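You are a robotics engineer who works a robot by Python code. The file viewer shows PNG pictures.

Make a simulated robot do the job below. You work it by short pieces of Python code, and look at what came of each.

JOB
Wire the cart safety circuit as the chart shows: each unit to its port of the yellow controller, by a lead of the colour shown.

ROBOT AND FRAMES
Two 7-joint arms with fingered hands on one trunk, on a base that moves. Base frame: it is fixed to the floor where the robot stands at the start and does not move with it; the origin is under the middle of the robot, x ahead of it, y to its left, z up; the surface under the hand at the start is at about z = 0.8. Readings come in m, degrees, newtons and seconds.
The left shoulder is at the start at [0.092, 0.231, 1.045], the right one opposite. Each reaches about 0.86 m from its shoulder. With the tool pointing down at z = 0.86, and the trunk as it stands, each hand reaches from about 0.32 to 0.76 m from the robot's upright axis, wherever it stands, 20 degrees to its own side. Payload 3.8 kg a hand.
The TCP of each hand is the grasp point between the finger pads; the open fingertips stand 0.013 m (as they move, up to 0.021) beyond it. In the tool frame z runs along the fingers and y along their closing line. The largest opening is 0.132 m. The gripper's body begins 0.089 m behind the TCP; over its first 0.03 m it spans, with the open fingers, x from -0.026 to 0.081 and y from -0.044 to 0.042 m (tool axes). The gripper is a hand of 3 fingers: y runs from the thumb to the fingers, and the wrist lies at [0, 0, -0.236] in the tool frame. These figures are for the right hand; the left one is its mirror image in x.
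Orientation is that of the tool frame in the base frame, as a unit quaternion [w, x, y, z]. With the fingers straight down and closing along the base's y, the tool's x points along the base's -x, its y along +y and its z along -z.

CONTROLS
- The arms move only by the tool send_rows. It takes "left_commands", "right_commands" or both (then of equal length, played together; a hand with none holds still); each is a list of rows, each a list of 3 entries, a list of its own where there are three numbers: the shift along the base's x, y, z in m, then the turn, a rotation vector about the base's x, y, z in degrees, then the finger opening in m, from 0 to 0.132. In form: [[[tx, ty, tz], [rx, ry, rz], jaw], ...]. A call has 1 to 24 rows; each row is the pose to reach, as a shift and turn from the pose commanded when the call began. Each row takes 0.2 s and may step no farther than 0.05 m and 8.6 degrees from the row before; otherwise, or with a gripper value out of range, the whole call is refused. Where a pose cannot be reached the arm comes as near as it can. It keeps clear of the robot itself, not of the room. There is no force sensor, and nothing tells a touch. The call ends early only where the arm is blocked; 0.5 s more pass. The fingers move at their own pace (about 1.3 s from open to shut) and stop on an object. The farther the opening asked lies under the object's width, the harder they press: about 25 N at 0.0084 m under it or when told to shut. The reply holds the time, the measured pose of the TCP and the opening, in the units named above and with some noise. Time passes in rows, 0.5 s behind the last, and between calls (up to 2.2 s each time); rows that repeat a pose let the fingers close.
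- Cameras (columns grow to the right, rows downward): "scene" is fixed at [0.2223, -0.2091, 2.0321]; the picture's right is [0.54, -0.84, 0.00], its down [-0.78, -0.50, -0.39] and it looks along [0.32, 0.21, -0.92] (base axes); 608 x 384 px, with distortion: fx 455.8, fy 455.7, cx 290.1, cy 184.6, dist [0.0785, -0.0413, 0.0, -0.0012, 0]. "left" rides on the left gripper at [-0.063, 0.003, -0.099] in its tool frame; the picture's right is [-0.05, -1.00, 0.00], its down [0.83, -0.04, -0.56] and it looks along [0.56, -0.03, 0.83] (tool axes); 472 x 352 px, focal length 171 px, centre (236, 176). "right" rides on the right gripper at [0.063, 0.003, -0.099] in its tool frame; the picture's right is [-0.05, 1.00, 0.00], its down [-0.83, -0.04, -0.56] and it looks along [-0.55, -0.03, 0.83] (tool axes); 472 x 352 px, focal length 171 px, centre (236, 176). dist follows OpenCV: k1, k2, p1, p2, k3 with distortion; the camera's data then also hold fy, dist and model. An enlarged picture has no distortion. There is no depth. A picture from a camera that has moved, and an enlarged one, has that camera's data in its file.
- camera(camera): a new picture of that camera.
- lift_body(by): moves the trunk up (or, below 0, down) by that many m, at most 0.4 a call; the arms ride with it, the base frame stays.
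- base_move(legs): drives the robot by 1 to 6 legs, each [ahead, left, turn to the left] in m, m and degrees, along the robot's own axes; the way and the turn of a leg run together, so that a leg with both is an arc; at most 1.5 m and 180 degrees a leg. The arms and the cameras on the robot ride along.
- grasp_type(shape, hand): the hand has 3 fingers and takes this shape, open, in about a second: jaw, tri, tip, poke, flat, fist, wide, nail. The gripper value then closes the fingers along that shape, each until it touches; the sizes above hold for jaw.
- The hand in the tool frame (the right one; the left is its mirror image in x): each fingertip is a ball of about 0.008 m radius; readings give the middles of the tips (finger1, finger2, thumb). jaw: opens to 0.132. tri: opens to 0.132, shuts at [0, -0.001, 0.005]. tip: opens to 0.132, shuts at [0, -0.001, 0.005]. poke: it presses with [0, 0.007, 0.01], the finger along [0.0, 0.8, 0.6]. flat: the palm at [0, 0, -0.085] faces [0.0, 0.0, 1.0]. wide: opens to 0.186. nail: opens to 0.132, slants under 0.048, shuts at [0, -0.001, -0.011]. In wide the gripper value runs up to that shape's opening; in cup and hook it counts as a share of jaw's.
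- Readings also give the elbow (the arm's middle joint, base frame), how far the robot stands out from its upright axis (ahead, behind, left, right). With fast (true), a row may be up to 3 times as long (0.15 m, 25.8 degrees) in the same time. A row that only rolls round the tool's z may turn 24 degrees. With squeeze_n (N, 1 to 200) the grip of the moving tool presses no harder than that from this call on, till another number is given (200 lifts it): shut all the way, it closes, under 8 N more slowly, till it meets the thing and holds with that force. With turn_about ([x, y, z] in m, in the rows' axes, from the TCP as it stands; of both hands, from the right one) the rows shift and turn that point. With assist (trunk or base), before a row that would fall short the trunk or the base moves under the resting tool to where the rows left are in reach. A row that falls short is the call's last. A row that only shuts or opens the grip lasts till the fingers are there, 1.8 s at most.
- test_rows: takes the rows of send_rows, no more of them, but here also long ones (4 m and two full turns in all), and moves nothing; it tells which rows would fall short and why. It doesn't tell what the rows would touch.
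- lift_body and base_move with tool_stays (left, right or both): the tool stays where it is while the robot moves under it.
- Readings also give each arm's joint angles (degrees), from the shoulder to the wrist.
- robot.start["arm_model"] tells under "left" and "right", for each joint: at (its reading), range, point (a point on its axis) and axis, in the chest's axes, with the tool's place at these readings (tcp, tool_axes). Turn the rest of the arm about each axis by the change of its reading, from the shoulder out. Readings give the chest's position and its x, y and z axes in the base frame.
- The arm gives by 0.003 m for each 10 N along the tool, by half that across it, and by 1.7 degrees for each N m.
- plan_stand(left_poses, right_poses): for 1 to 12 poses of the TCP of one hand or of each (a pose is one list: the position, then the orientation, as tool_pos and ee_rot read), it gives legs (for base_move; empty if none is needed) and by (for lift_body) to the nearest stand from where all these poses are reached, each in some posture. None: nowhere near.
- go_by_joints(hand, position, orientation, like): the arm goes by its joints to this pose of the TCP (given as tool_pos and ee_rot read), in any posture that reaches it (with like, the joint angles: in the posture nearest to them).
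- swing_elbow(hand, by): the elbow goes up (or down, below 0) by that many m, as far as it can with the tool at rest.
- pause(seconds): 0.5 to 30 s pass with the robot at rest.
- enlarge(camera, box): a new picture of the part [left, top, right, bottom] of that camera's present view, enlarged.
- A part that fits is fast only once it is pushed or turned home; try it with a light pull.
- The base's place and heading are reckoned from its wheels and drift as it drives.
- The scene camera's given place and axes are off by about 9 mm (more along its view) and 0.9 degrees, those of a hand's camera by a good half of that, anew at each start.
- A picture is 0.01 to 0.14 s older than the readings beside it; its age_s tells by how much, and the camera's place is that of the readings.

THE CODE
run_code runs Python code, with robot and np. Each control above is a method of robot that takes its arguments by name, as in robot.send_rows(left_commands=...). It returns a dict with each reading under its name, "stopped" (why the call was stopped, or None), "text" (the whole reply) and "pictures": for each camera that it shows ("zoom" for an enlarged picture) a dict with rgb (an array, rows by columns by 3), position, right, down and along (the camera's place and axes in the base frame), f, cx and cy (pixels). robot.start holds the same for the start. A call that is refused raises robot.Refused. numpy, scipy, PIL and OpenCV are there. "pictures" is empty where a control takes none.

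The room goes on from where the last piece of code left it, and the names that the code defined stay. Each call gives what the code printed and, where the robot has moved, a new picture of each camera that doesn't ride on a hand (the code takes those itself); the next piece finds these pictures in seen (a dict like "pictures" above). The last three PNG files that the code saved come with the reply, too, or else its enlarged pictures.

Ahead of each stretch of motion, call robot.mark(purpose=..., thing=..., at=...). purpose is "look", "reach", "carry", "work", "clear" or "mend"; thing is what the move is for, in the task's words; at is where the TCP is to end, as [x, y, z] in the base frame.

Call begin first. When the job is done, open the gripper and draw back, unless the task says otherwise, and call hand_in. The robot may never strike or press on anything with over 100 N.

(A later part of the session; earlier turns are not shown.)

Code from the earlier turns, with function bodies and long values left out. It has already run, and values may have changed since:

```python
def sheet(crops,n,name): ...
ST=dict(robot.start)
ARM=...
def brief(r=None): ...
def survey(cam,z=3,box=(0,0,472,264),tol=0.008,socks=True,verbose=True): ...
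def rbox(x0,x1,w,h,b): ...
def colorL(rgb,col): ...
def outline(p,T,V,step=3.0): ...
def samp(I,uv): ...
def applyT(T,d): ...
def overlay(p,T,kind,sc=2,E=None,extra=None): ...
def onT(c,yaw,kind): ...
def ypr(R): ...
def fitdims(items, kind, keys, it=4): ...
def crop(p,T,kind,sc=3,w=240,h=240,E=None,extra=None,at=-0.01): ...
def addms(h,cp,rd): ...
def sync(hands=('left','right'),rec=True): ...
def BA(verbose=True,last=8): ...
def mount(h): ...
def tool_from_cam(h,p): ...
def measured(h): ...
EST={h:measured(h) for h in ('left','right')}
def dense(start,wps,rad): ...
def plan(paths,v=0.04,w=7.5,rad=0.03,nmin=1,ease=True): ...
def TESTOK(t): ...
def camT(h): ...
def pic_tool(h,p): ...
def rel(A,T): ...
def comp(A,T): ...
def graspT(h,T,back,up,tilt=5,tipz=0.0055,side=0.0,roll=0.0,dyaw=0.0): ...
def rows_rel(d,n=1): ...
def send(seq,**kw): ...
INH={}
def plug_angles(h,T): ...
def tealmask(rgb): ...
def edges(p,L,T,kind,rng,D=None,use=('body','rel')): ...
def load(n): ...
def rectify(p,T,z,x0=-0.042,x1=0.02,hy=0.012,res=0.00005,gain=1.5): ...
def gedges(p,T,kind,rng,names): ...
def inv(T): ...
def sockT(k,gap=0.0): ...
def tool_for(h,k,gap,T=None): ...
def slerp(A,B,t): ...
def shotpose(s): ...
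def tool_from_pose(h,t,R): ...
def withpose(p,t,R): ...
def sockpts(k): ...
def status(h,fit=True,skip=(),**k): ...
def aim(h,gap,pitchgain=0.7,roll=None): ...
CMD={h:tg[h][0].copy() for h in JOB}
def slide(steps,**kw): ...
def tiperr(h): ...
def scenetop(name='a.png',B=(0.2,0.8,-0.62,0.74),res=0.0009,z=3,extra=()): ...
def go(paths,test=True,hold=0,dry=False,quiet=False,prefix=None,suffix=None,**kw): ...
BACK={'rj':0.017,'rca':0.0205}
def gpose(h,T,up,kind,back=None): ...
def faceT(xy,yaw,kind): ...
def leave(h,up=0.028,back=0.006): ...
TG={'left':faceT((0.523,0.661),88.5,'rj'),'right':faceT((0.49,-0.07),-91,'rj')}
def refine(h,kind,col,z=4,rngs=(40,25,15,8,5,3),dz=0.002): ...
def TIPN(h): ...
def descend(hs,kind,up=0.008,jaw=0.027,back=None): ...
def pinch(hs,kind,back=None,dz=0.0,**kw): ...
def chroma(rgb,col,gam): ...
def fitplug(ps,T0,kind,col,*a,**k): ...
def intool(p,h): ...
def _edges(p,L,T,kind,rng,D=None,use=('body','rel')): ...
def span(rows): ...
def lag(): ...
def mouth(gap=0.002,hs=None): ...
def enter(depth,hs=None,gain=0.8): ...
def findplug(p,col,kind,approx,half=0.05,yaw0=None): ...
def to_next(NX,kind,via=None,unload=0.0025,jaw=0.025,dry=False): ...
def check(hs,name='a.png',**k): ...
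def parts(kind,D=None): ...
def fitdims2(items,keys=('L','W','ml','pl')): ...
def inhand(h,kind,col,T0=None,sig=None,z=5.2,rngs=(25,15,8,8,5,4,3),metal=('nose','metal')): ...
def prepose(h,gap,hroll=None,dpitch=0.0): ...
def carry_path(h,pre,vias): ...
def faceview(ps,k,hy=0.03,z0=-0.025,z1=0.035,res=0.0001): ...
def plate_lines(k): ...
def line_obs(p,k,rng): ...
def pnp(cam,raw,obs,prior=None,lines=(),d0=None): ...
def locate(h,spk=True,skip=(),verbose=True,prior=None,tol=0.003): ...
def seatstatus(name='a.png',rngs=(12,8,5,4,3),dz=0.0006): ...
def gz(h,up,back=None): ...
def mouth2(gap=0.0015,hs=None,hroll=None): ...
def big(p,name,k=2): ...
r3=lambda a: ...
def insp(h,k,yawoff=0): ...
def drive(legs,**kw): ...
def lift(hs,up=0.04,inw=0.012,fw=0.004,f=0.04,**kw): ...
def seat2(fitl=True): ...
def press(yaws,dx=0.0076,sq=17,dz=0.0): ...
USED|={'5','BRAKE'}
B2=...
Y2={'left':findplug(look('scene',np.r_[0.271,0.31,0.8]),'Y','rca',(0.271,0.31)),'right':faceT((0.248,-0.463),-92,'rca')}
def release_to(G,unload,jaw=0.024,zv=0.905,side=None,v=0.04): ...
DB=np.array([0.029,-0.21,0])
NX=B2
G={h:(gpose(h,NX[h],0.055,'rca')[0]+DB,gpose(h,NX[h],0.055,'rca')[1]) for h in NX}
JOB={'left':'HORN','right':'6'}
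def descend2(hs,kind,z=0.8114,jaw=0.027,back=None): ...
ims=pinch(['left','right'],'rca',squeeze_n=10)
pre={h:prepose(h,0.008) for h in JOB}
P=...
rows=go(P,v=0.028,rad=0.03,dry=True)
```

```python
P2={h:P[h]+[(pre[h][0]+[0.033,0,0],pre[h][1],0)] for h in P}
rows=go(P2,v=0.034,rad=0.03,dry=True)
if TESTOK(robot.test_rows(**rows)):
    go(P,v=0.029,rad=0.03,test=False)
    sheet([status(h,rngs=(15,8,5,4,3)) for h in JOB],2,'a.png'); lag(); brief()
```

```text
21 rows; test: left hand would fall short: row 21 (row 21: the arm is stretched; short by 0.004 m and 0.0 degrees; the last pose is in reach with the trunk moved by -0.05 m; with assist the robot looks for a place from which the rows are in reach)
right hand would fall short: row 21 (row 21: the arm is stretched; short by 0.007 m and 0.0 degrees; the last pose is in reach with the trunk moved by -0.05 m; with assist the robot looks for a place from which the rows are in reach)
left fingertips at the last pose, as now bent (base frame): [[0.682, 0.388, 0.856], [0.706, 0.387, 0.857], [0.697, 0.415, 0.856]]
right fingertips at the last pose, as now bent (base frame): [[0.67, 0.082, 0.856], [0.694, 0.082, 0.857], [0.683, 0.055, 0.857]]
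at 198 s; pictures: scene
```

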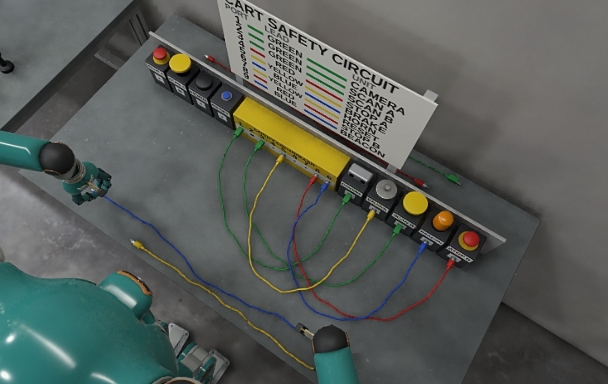

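```python
P1={'left':[(np.array([0.35,0.462,0.935]),slerp(EST['left'][1],pre['left'][1],0.04),0)],'right':[(np.array([0.33,-0.25,0.935]),slerp(EST['right'][1],pre['right'][1],0.04),0)]}
go(P1,v=0.028,test=False)
drive([[0.07,0,0]])
for h in JOB: EST[h]=measured(h)
P={'left':carry_path('left',pre['left'],[(0.47,0.455,0.95,0.12),(0.53,0.44,0.94,0.48),(0.58,0.415,0.905,0.82)]),
   'right':carry_path('right',pre['right'],[(0.45,-0.20,0.955,0.12),(0.52,-0.06,0.94,0.48),(0.57,0.04,0.905,0.82)])}
go(P,v=0.029,rad=0.03)
sheet([status(h,rngs=(15,8,5,4,3)) for h in JOB],2,'a.png'); lag(); brief()
```

```text
left 6 rows; at [0.3512 0.4622 0.9349] err mm [ 1.2  0.2 -0.1] deg [-0.22 -0.06  0.13] open 0.0146
right 6 rows; at [ 0.3296 -0.2478  0.9356] err mm [-0.4  2.2  0.6] deg [-0.1  -0.12 -0.05] open 0.0146
left [0.4195 0.4627 0.9339] open 0.0139 q [ 80  95 -64 137  93 -81  53] elbow [0.24 0.7  1.22]
right [ 0.4015 -0.2463  0.9341] open 0.0142 q [ 62 116 -57 132  98 -69  32] elbow [ 0.15 -0.38  1.27]
base [0.074, 0.1592, 0.2] chest [0.0895, 0.161, 1.153] [0.9627, 0.0048, -0.2706] trunk [-0.448, 0.034] t 202.5 stopped None
left 18 rows; at [0.663  0.4005 0.8605] err mm [-0.3  0.7 -0.1] deg [ 0.06 -0.28  0.04] open 0.0149
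right 18 rows; at [0.6476 0.0661 0.8602] err mm [-1.9 -0.1  0.2] deg [-0.34  0.13  0.12] open 0.0139
left located by 2 HORN STOPA ........... med 0.7 lines 28 0.38 d mm [-0.32 -1.13 -0.49] sd [0.13 0.11 0.12]
   in hand [20.2  0.8 -7.9] [4.1 3.2 0.1] 142 0.36
   face [-18.59  -1.48   0.72] TIP [-9.44 -1.43  0.89] angles [ 0.3  1.1 -2.8]
right located by 2 6 ..... med 1.2 lines 21 0.16 d mm [ 1.67 -2.45  0.68] sd [0.22 0.21 0.19]
   in hand [21.2 -1.1 -8.2] [-5.   5.1 -6.1] 168 0.34
   face [-17.82  -1.92   0.84] TIP [-8.67 -2.2   1.01] angles [-1.7  1.1 -3.6]
left located - commanded [-0.61 -1.19 -0.72]
right located - commanded [-1.05 -1.85  1.08]
left [0.6616 0.4015 0.8606] open 0.0149 q [ 84  56 -67  77  86 -81 -58] elbow [0.4  0.58 1.12]
right [0.6479 0.0658 0.86  ] open 0.0139 q [ 87  39 -64  74  80 -87 -38] elbow [ 0.44 -0.17  1.1 ]
base [0.0742, 0.1592, 0.2] chest [0.0884, 0.1618, 1.1529] [0.9633, 0.0048, -0.2685] trunk [-0.448, 0.034] t 208.4 stopped None
at 208 s; pictures: scene, a.png
```

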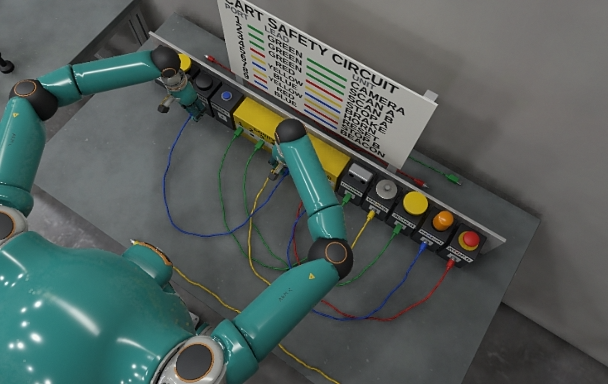

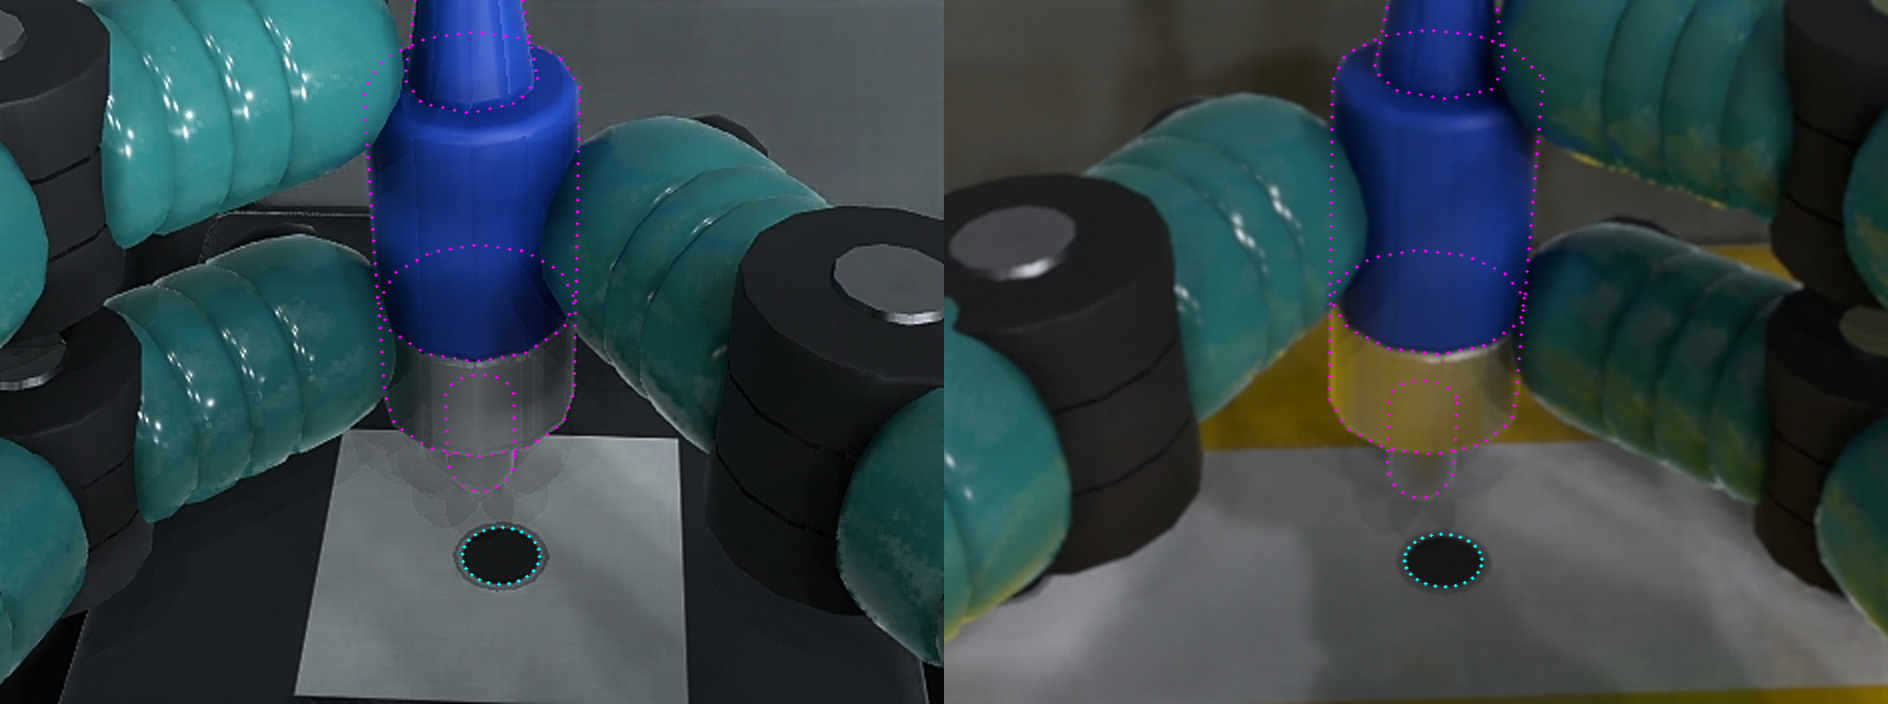

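```python
robot.mark(purpose='work',thing='blue plugs into HORN and port 6',at=(EST['left'][0]+[0.019,0,0]).tolist())
mouth2(0.0018)
sheet([status(h,rngs=(8,5,4,3)) for h in JOB],2,'a.png'); lag()
```

```text
left 5 rows; at [0.6709 0.4013 0.8612] err mm [0.4 1.5 1.7] deg [ 0.22 -0.2   0.39] open 0.0149
right 5 rows; at [0.655  0.0668 0.8596] err mm [-0.2  1.5 -0.6] deg [ 0.23 -0.06 -0.34] open 0.0138
left located by 2 STOPA ......... med 0.5 lines 23 0.22 d mm [-0.44 -2.28 -0.05] sd [0.13 0.12 0.11]
   in hand [20.3  0.8 -7.8] [ 3.9  4.  -1.5] 148 0.25
   face [-10.56   0.28   1.52] TIP [-1.41  0.31  1.73] angles [ 0.2  1.3 -4.4]
right located by 2 ..... med 1.2 lines 21 0.10 d mm [-0.5  -1.49 -0.01] sd [0.3  0.34 0.26]
   in hand [21.4 -1.3 -7.9] [-6.8  6.  -6.7] 162 0.31
   face [-11.07  -0.33  -0.61] TIP [-1.93 -0.68 -0.26] angles [-2.2  2.2 -3.6]
left located - commanded [0.25 0.19 1.36]
right located - commanded [-0.33  0.02 -0.82]
at 210 s; pictures: scene, a.png
```

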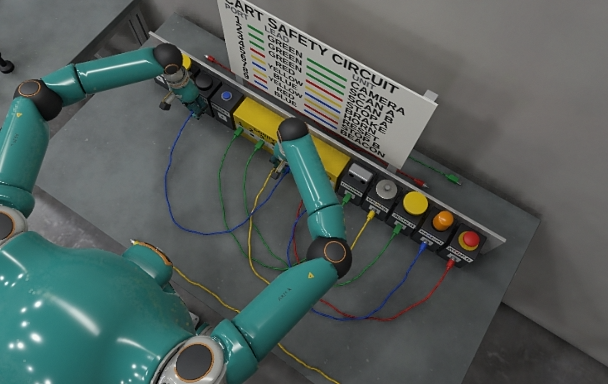

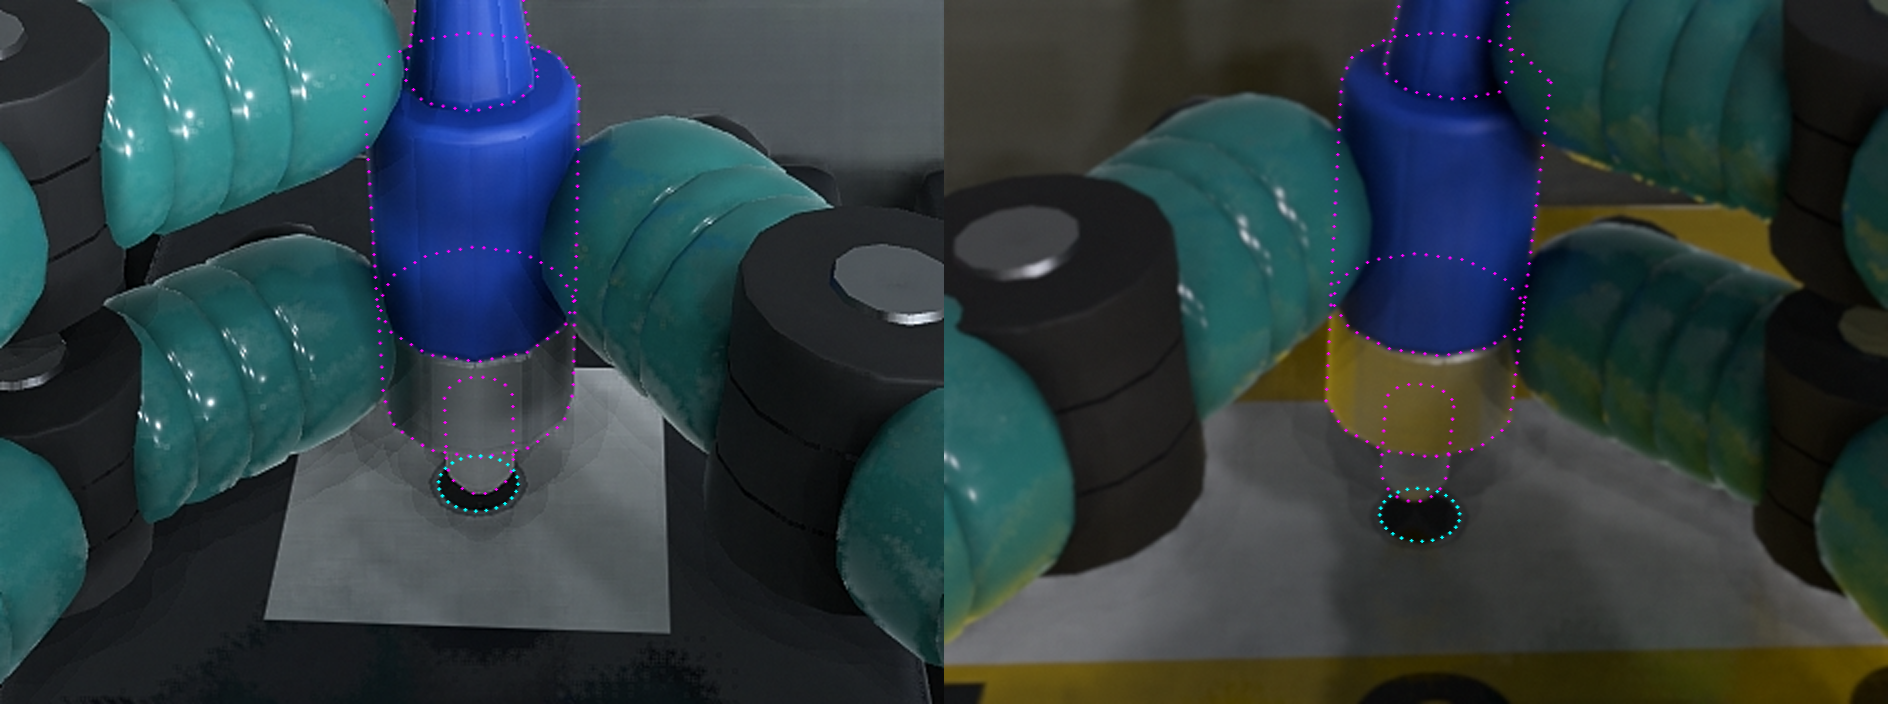

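```python
enter(0.0095,gain=0.75)
seat2()
```

```text
left at [0.6773 0.4    0.8593] err mm [-4.4  0.7 -0.3] deg [ 0.08  0.51 -0.19] open 0.0139 [[-0.0119, 0.0133, 0.0057], [0.0122, 0.013, 0.0054], [-0.0003, -0.0124, 0.002]]
right at [0.6634 0.0676 0.8601] err mm [-3.   2.3  0.5] deg [0.09 0.25 0.19] open 0.0129 [[0.0115, 0.0124, 0.0038], [-0.0119, 0.0127, 0.0048], [-0.0002, -0.0126, 0.0019]]
left located by 2 STOPA ........... med 0.5 lines 17 0.29 d mm [ 0.35 -1.88 -0.19] sd [0.12 0.12 0.1 ]
   in hand [18.9  1.5 -7.9] [ 5.2  4.  -1.8] 128 0.24
   face [-4.67 -0.2  -0.38] TIP [ 4.49 -0.01 -0.27] angles [ 1.2  0.7 -4.5]
   DEPTH INDEX -4.99
right located by 2 ..... med 0.5 lines 9 0.22 d mm [ 0.37 -0.28  0.66] sd [0.24 0.28 0.22]
   in hand [20.4 -1.6 -8.2] [-9.1  6.2 -6.3] 138 0.46
   face [-4.12  0.6   0.1 ] TIP [ 5.   -0.08  0.41] angles [-4.2  2.  -3.2]
   DEPTH INDEX -4.04
left located - commanded [-3.38 -0.76  1.1 ]
right located - commanded [-3.73  0.64 -0.04]
at 211 s; pictures: scene, a.png
```

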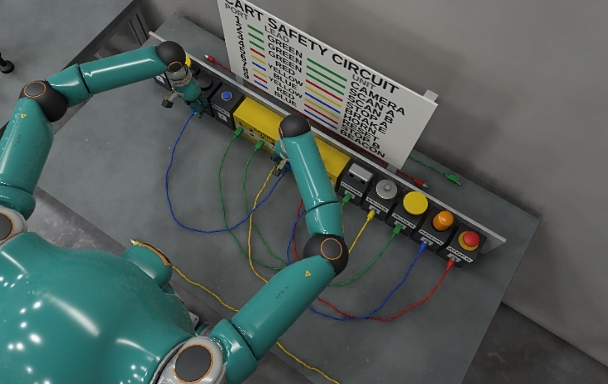

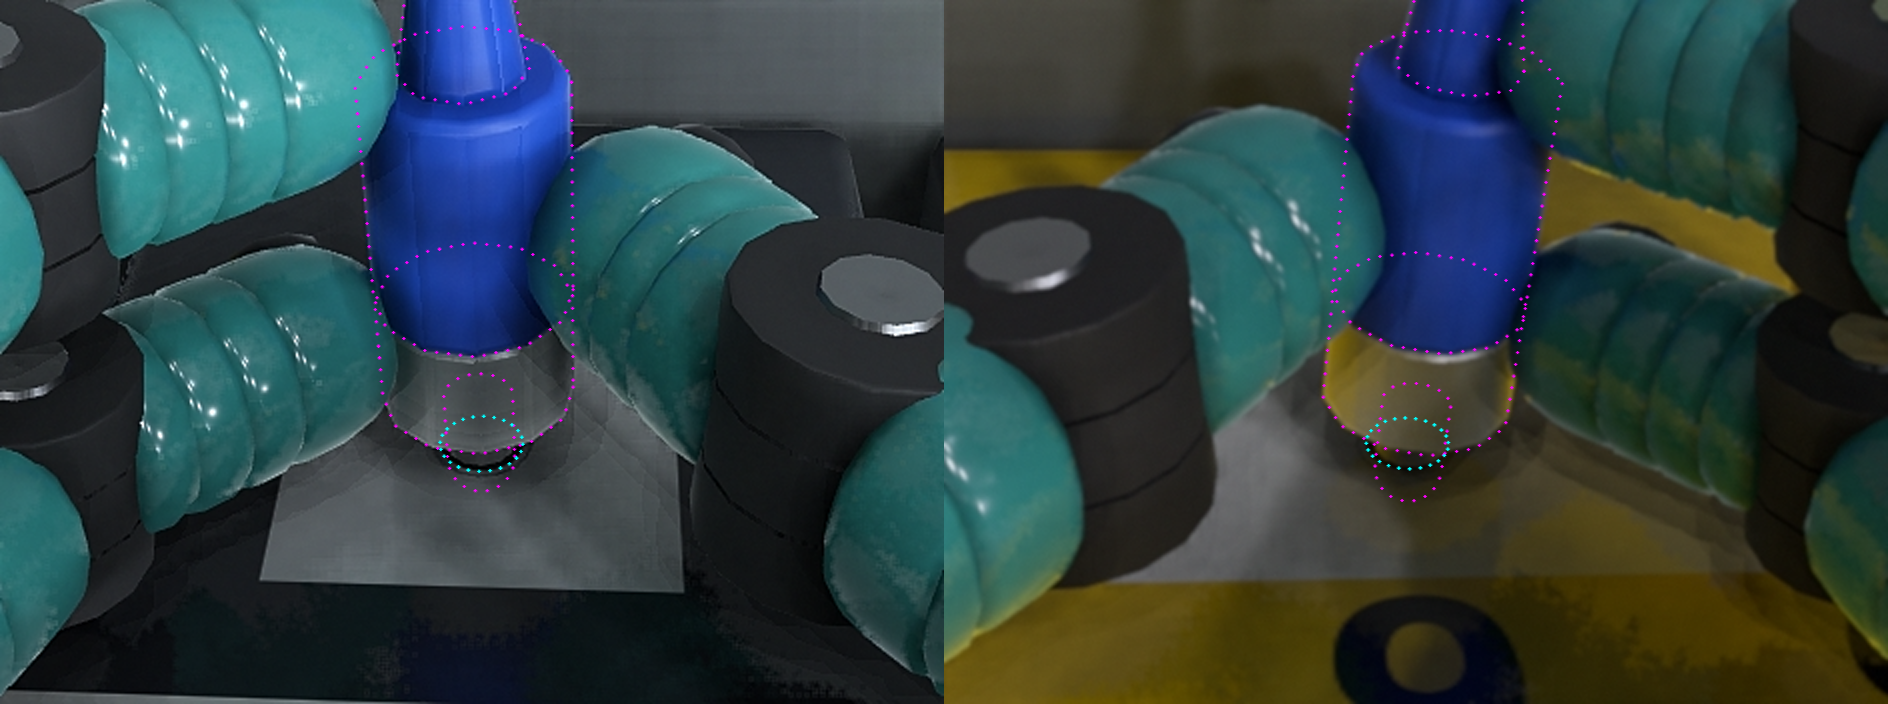

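```python
press({'left':-2,'right':4.0},dx=0.0078,sq=14)
seat2()
```

```text
left at [0.6839 0.3999 0.8596] err mm [-1.9  1.   0.3] deg [-0.01  0.26  0.18] open 0.0124 [[-0.0122, 0.0138, 0.0047], [0.0122, 0.013, 0.0054], [0.0, -0.012, 0.0021]]
right at [0.6686 0.0666 0.8618] err mm [-2.2  2.1  1.4] deg [-0.07  0.12  0.12] open 0.0114 [[0.0117, 0.0131, 0.0044], [-0.0111, 0.0126, 0.0048], [-0.0001, -0.0106, 0.0023]]
left located by 2 SCANA STOPA .......... med 0.5 lines 6 0.78 d mm [ 0.28 -0.78 -0.08] sd [0.13 0.16 0.1 ]
   in hand [18.2  1.4 -7.9] [ 5.6  4.  -1.8] 121 0.45
   face [ 0.63 -0.   -0.49] TIP [ 9.79 -0.05 -0.43] angles [-0.3  0.4 -4.6]
   DEPTH INDEX 0.21
right located by 2 ... med 0.4 lines 5 0.38 d mm [ 0.9  -1.27 -0.2 ] sd [0.3  0.38 0.31]
   in hand [19.6 -2.2 -8.4] [-10.9   6.4  -6. ] 117 0.49
   face [1.11 0.47 0.96] TIP [10.25  0.15  1.27] angles [-2.   1.9 -3.1]
   DEPTH INDEX 1.93
left located - commanded [-5.08 -0.62  1.03]
right located - commanded [-5.44  1.14  1.14]
at 213 s; pictures: scene, a.png
```

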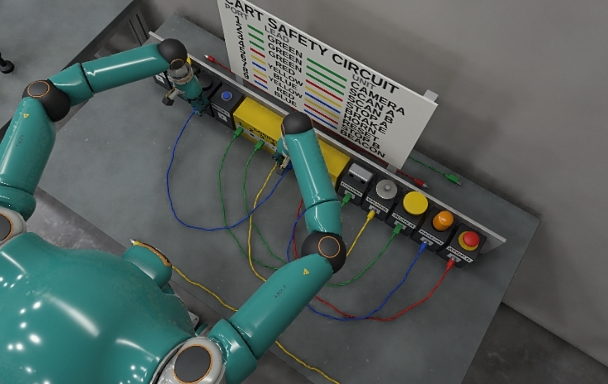

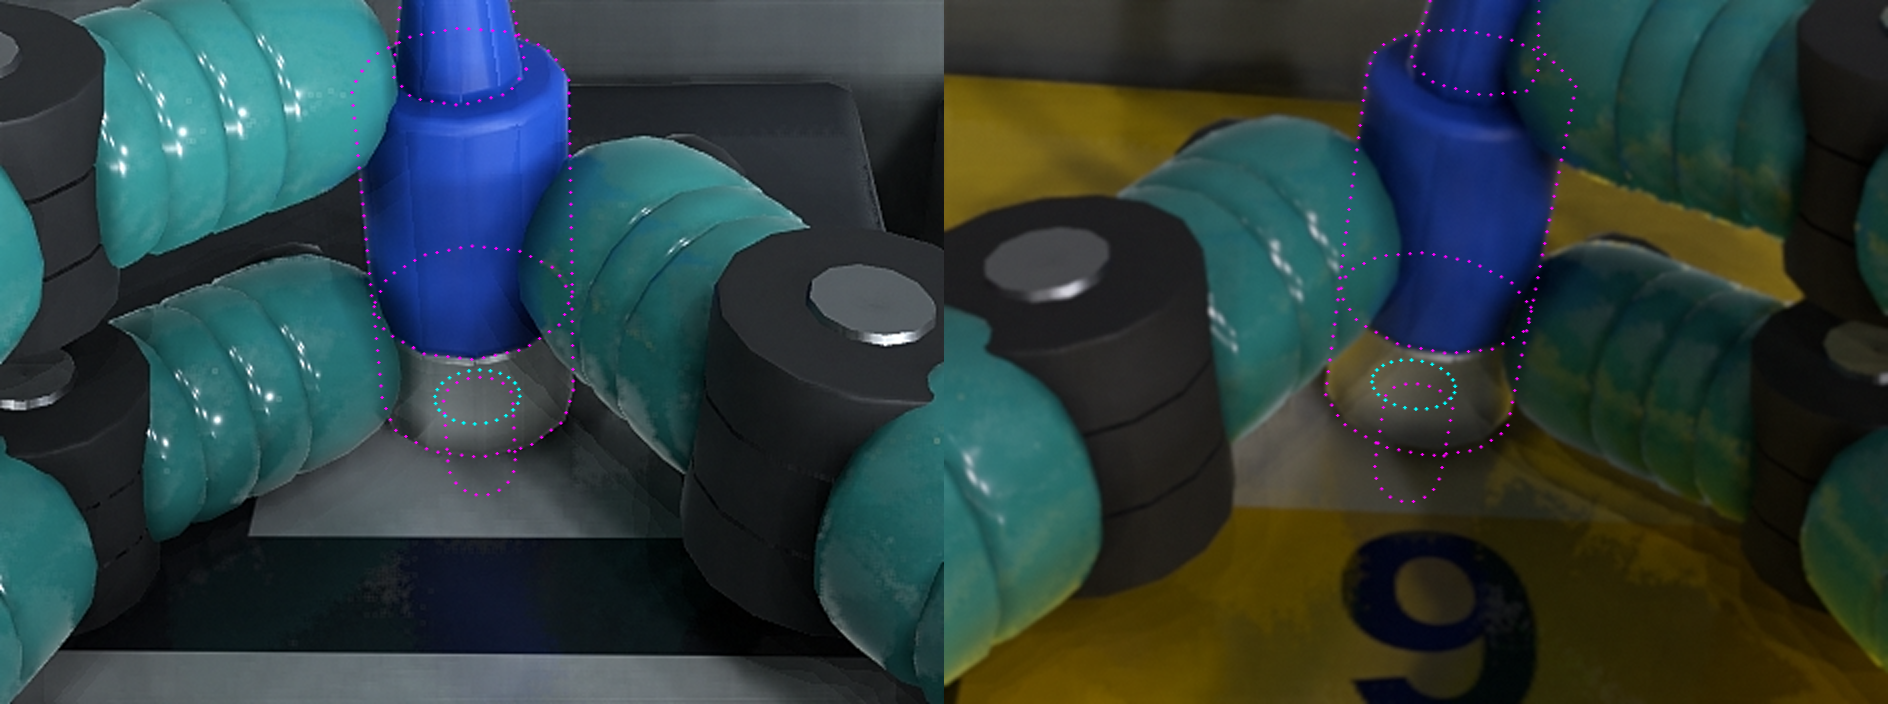

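```python
slide({'left':[(0.0008,0.0005,0,0,r3(-1.5)),(0.0012,0.0008,0,0,r3(-2.5)),(-0.003,0.0005,0,0,r3(-2.5)),(-0.0068,0.0003,0,0,r3(-2.5))],'right':[(0.0003,0,0),(0.0003,0,0),(-0.003,0.0004,0),(-0.0064,0.0008,0)]})
seat2()
T=scenetop('b.png',B=(0.2,0.74,-0.62,0.62),res=0.0008,z=4)
```

```text
left at [0.6833 0.4002 0.8599] err mm [5.9 0.5 0.7] deg [-0.07 -0.42  0.28] open 0.013 [[-0.0117, 0.0135, 0.0044], [0.0122, 0.013, 0.0054], [0.0003, -0.012, 0.0035]]
right at [0.6685 0.067  0.8614] err mm [ 5.8  0.9 -0.1] deg [-0.03 -0.36 -0.19] open 0.0113 [[0.0119, 0.0127, 0.0041], [-0.0111, 0.0126, 0.0048], [-0.0001, -0.0106, 0.0023]]
left located by 2 SCANA STOPA ............ med 0.7 lines 7 0.86 d mm [ 0.21 -0.79 -0.73] sd [0.12 0.15 0.1 ]
   in hand [19.1  1.8 -8. ] [ 7.1  4.  -1.8] 121 0.39
   face [ 0.61  0.05 -0.01] TIP [ 9.76 -0.13  0.1 ] angles [-1.1  0.7 -4.6]
   DEPTH INDEX 0.6
right located by 2 ... med 0.9 lines 5 0.47 d mm [-0.07 -1.69  0.18] sd [0.31 0.41 0.33]
   in hand [20.3 -2.1 -8.8] [-10.5   6.3  -6.3] 120 0.7
   face [1.26 0.62 0.28] TIP [10.41  0.36  0.63] angles [-1.7  2.2 -3.3]
   DEPTH INDEX 1.5
left located - commanded [ 0.77 -0.4   1.52]
right located - commanded [0.37 0.37 0.7 ]
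at 214 s; pictures: scene, a.png, b.png
```

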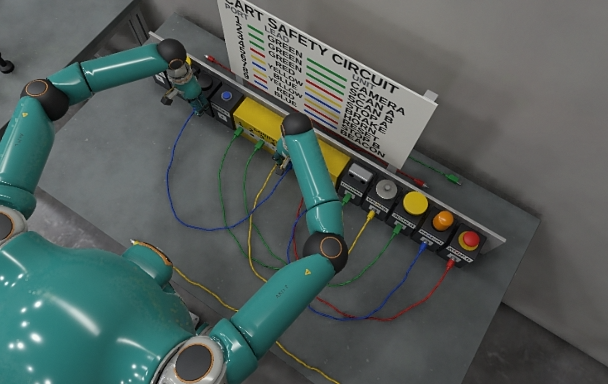

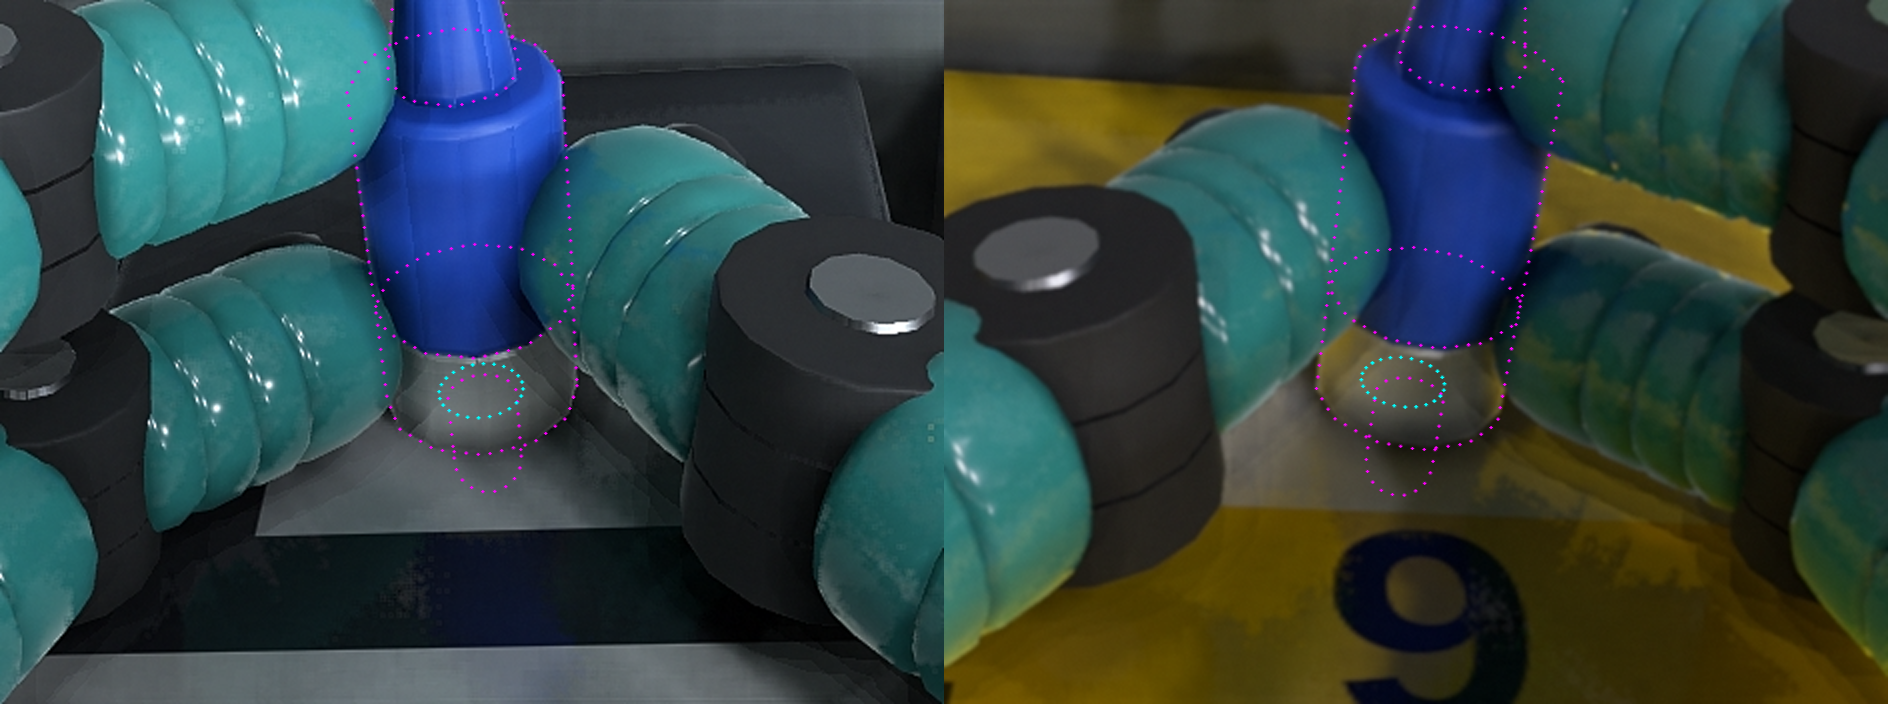

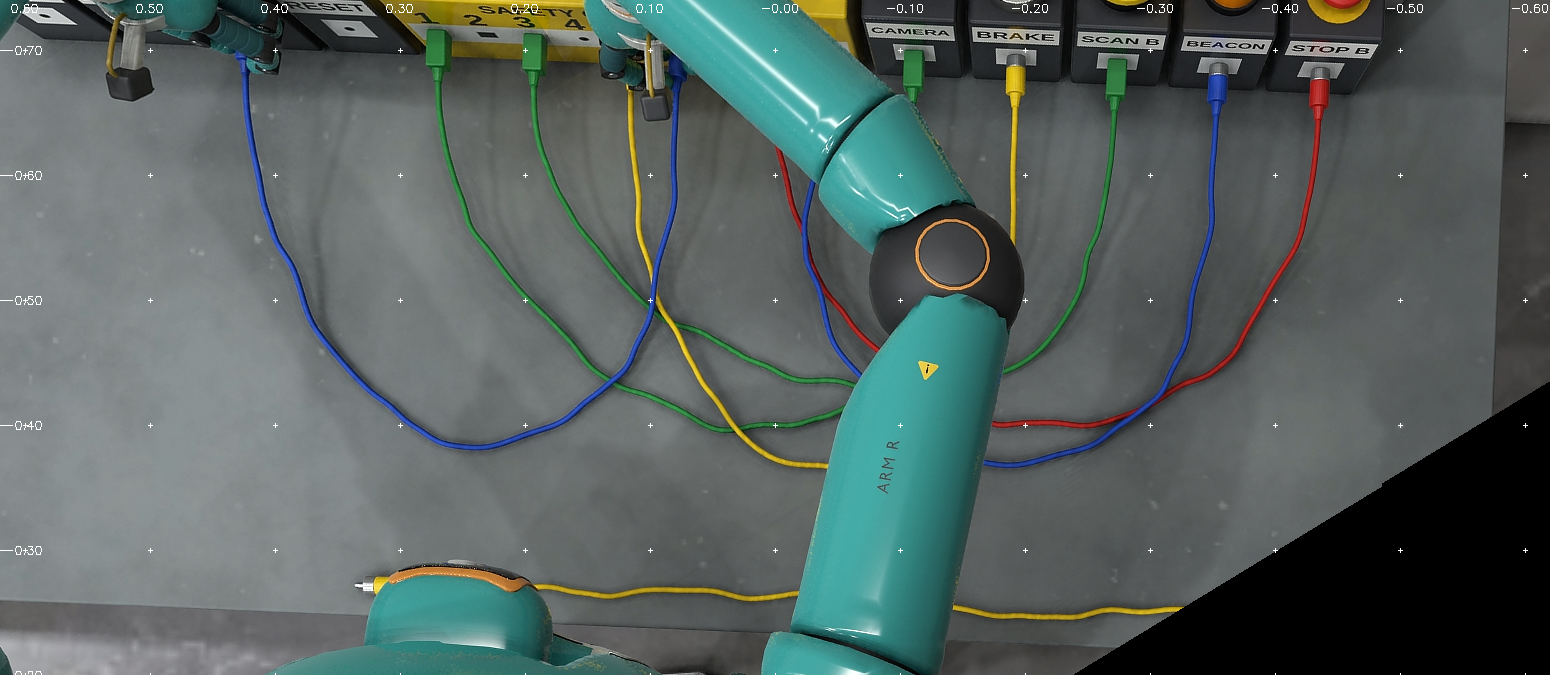

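```python
USED|={'6','HORN'}
for h in JOB: EST[h]=measured(h)
DB=np.array([0.13,0,0]); NX=Y2
G={h:(gpose(h,NX[h],0.06,'rca')[0]+DB,gpose(h,NX[h],0.06,'rca')[1]) for h in NX}
robot.mark(purpose='reach',thing='yellow lead (RESET to port 7)',at=gpose('left',NX['left'],0.01,'rca')[0].tolist())
release_to(G,{'left':0.0006,'right':0.0007},jaw={'left':0.024,'right':0.021},side={'right':-0.0015})
drive([[-0.13,0,0]])
for c in ('left','right'): survey(c,verbose=True,socks=False,tol=0.014)
BA(last=2)
TG.update(NX); COL='Y'; KIND='rca'; JOB={'left':'RESET','right':'7'}
ims=[refine(h,'rca','Y',z=3.5,rngs=(60,40,25,15,8,5,3)) for h in ('left','right')]; sheet(ims,2,'a.png')
```

```text
left 20 rows; at [0.3993 0.3074 0.8633] err mm [-1.9  0.4 -0.7] deg [ 0.26 -0.02 -0.31] open 0.0269
right 20 rows; at [ 0.3786 -0.446   0.863 ] err mm [ 0.1 -2.4 -1. ] deg [-0.11  0.06  0.02] open 0.0267
left [0.2729 0.3083 0.8623] open 0.0269 q [ 81  59 -71 136  77 -92  92] elbow [0.26 0.59 1.11]
right [ 0.2572 -0.4437  0.8627] open 0.0267 q [ 45 119 -69 103 110 -49  -2] elbow [ 0.02 -0.37  1.28]
base [-0.0464, 0.1603, 0.5] chest [-0.0359, 0.1597, 1.152] [0.9628, 0.0094, -0.27] trunk [-0.448, 0.034] t 220.3 stopped None
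left specks 17 matched 11 offset [-0.0011 -0.0024]
right specks 4 matched 4 offset [-0.0022 -0.0013]
scene mm [-6.34 -3.18 10.7 ] deg [ 1.2  -0.54 -1.2 ] sd [1.08 1.35 1.87] [0.05 0.05 0.06]
left mm [ 0.55 -4.26 -3.39] deg [ 0.33 -0.26  0.14] sd [0.45 1.13 1.41] [0.03 0.04 0.05]
right mm [ 0.62  1.72 -2.73] deg [-0.44  0.06  0.23] sd [0.48 1.1  1.45] [0.04 0.05 0.05]
{'zt': 0.7984, 'x0': 0.6842, 'th': -0.0427, 'zs': 0.8506} sd [0.0018 0.0006 0.0012 0.0018] {1: array([ 0.0001,  0.0005, -0.0012]), 2: array([-0.0004,  0.0006, -0.0012]), 3: array([ 0.0005,  0.0007, -0.0022]), 4: array([ 0.0005,  0.0009, -0.0022]), 5: array([-0.0011, -0.    , -0.0044])}
14 left 11 med 0.67 max 13.4 [-0.16 -0.4   0.26] [-0.03 -0.    0.05]
15 right 4 med 0.35 max 0.7 [-0.16  0.5  -0.91] [ 0.   -0.03 -0.06]
left plug [0.2718 0.3265 0.8066] yaw 87.9 125 0.19 tips in plug frame mm [[-30.6, -23.8, 51.0], [-6.6, -23.8, 51.8], [-18.5, 20.1, 51.8]]
right plug [ 0.2455 -0.4662  0.804 ] yaw -92.1 121 0.19 tips in plug frame mm [[-32.4, 29.9, 52.4], [-8.4, 30.0, 53.1], [-20.2, -13.7, 53.1]]
at 220 s; pictures: scene, a.png
```

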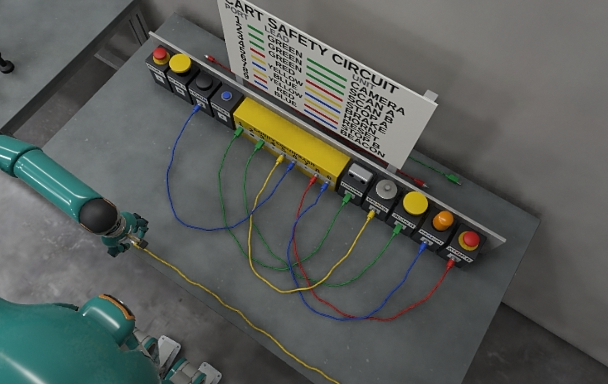

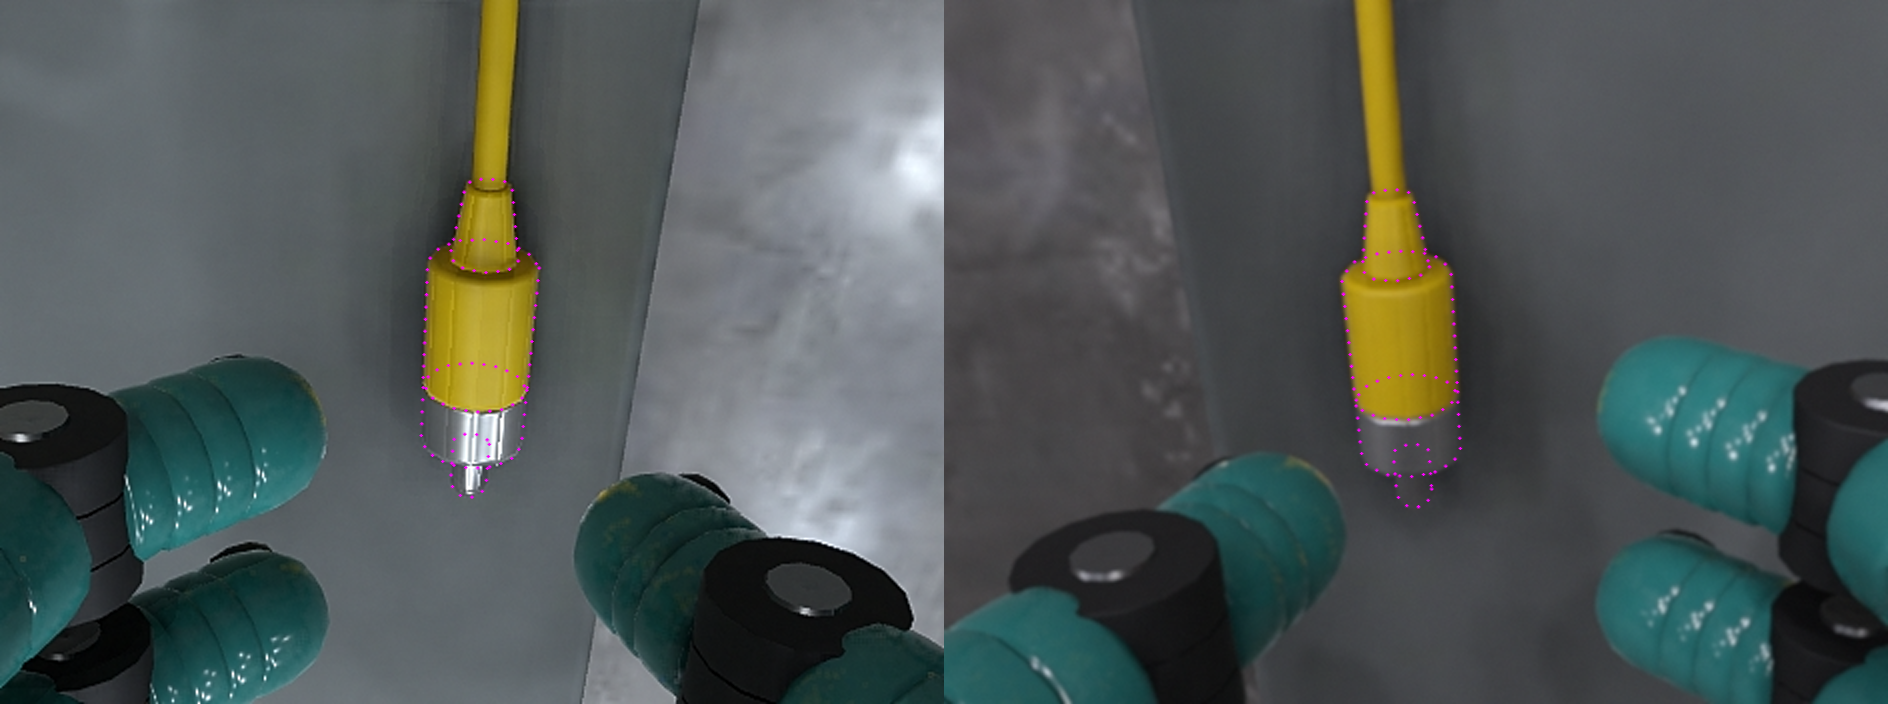

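```python
print(np.round(np.degrees(ARM['left']['rg'])).tolist())
P={}
for h,j,sh,z in (('left',0.023,0.0013,0.812),('right',0.026,0.0,0.8114)):
    g=gpose(h,TG[h],0.008,'rca'); g[0][2]=z; g[0][0]+=sh; mid=g[0].copy(); mid[2]+=0.02
    P[h]=[(mid,g[1],j),(g[0],g[1],j)]
go(P,v=0.014,nmin=4,rad=0.008)
ims=[refine(h,'rca','Y') for h in ('left','right')]; sheet(ims,2,'a.png'); print(CMD); brief()
```

```text
[[-66.0, 170.0], [-23.0, 147.0], [-147.0, 147.0], [2.0, 144.0], [-164.0, 164.0], [-115.0, 115.0], [-172.0, 172.0]]
left 6 rows; at [0.2712 0.3076 0.8141] err mm [-1.1  0.5  2.1] deg [-0.09 -0.08 -0.19] open 0.0244
right 6 rows; at [ 0.2447 -0.4452  0.8157] err mm [-1.4  1.5  4.3] deg [-0.26  0.11  0.29] open 0.0272
left plug [0.2722 0.3265 0.8061] yaw 87.9 159 0.22 tips in plug frame mm [[-30.3, -19.9, 2.5], [-6.3, -20.0, 3.1], [-18.2, 21.5, 3.1]]
right plug [ 0.2452 -0.4655  0.8061] yaw -91.7 181 0.31 tips in plug frame mm [[-31.3, 20.7, 3.5], [-7.3, 20.7, 4.3], [-19.4, -23.5, 4.2]]
{'left': array([0.2723, 0.3071, 0.812 ]), 'right': array([ 0.2461, -0.4467,  0.8114])}
left [0.271  0.3083 0.814 ] open 0.0244 q [ 76  57 -75 134  68 -88  91] elbow [0.25 0.59 1.08]
right [ 0.2476 -0.4435  0.8161] open 0.0272 q [ 41 114 -71 101 107 -43   0] elbow [ 0.03 -0.39  1.26]
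base [-0.0467, 0.1603, 0.5] chest [-0.0382, 0.1599, 1.1536] [0.9634, 0.0093, -0.2679] trunk [-0.448, 0.034] t 222.0 stopped None
at 222 s; pictures: scene, a.png
```

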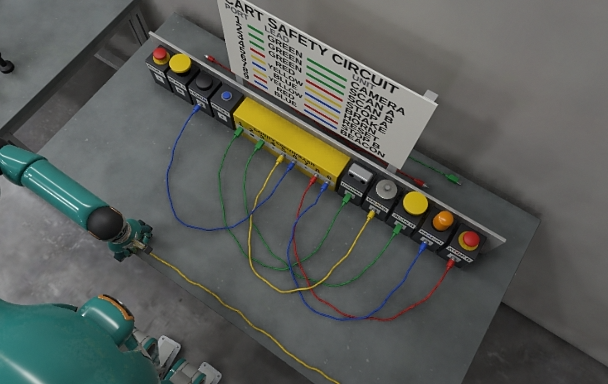

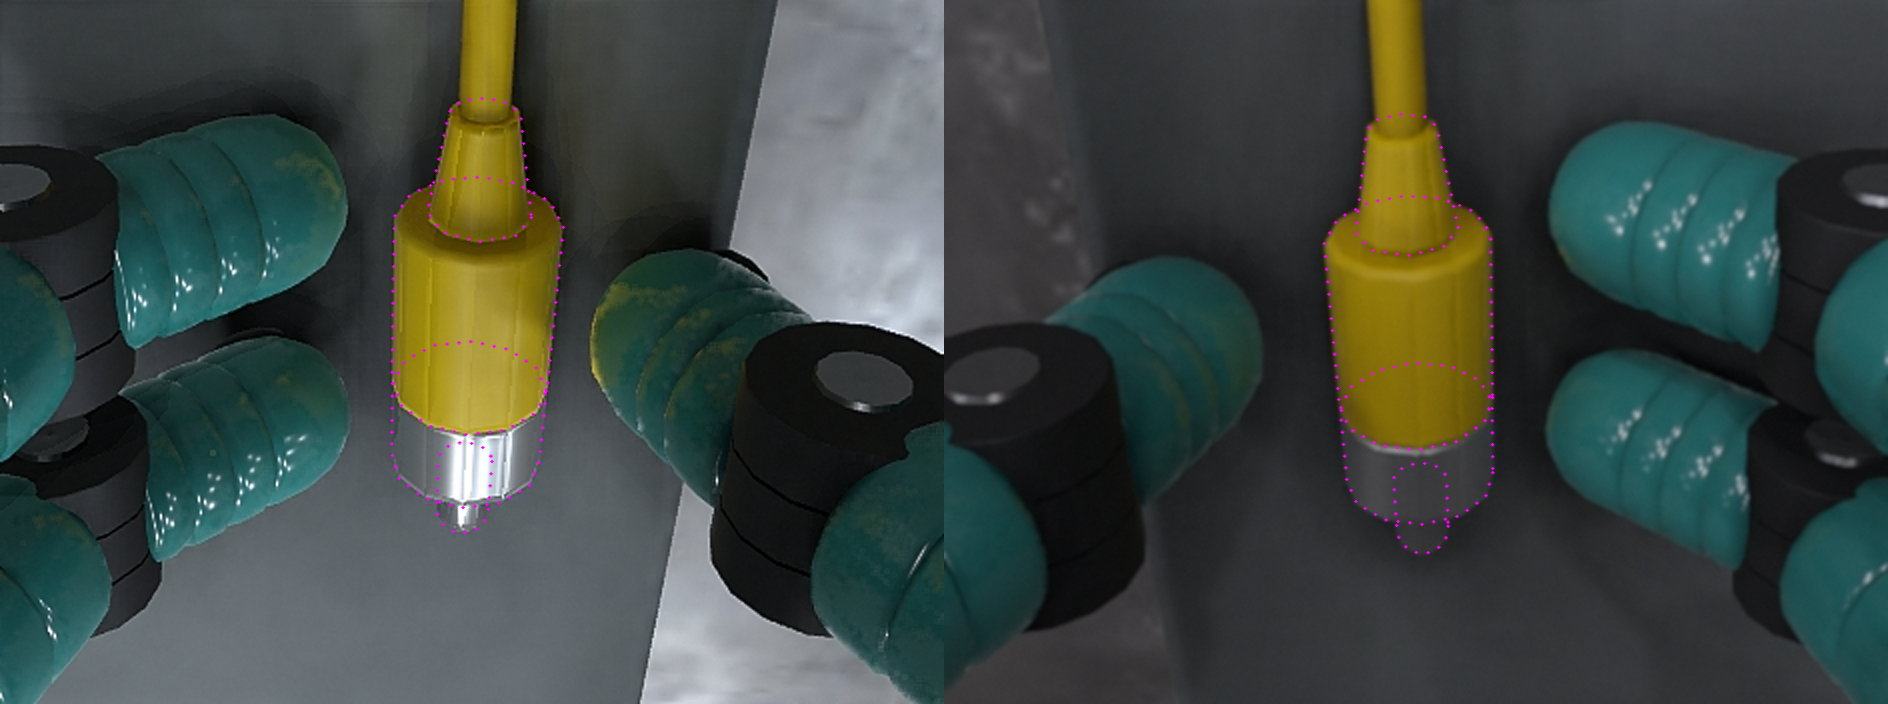

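```python
BACK['rca']=0.0187
ims=pinch(['left','right'],'rca',squeeze_n=10); sheet(ims,2,'b.png')
ok=all(0.016<plug_angles(h,INH[h])[1][0]<0.022 and plug_angles(h,INH[h])[1][2]>-0.0085 and ST[h+'_opening']<0.0235 for h in JOB)
if ok:
    robot.mark(purpose='carry',thing='yellow lead to RESET and port 7',at=prepose('left',0.008)[0].tolist())
    lift(['left','right'],up=0.045,inw=0.012,fw=0.015)
    check(['left','right'])
```

```text
left correction [ 0. -0.  0.]
right correction [ 0.9 -0.7  0. ]
left at [0.2702 0.3066 0.8132] err mm [-0.9 -1.4 -1. ] deg [-0.11 -0.07  0.09] open 0.0172 [[-0.0122, 0.014, 0.004], [0.0114, 0.0138, 0.0041], [0.0001, -0.0127, 0.0024]]
right at [ 0.2471 -0.4472  0.813 ] err mm [ 1.5 -0.7 -2.3] deg [ 0.18 -0.37 -0.51] open 0.0187 [[0.0118, 0.0137, 0.0029], [-0.0123, 0.0139, 0.0043], [-0.0001, -0.0128, 0.0016]]
left in hand [19.   0.1 -6.2] [2.5 1.1 1.7] 142 0.29 tips [[-31.4, -12.7, 2.1], [-7.9, -13.5, 3.7], [-18.1, 13.5, 3.8]]
right in hand [19.  -0.4 -6.6] [-2.8  2.5 -1. ] 168 0.4 tips [[-31.0, 12.5, 4.2], [-6.9, 13.9, 3.9], [-17.9, -13.4, 5.5]]
left 7 rows; at [0.2878 0.2945 0.8557] err mm [ 0.6 -0.6 -1.3] deg [0.27 0.05 0.37] open 0.0145
right 7 rows; at [ 0.2612 -0.4363  0.8567] err mm [-0.8 -0.9  0.3] deg [ 0.36 -0.2  -0.31] open 0.0154
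left in hand [21.4  0.8 -8.6] [2.6 3.9 0.8] 176 0.26 open 0.0145 tips [[-33.0, -13.2, 5.2], [-9.5, -12.8, 6.8], [-19.9, 14.7, 6.9]]
right in hand [19.9 -1.  -7.6] [-2.8  6.4 -1.3] 170 0.43 open 0.0154 tips [[-32.1, 13.4, 5.9], [-7.6, 13.4, 6.7], [-18.6, -14.2, 6.2]]
at 225 s; pictures: scene, b.png, a.png
```

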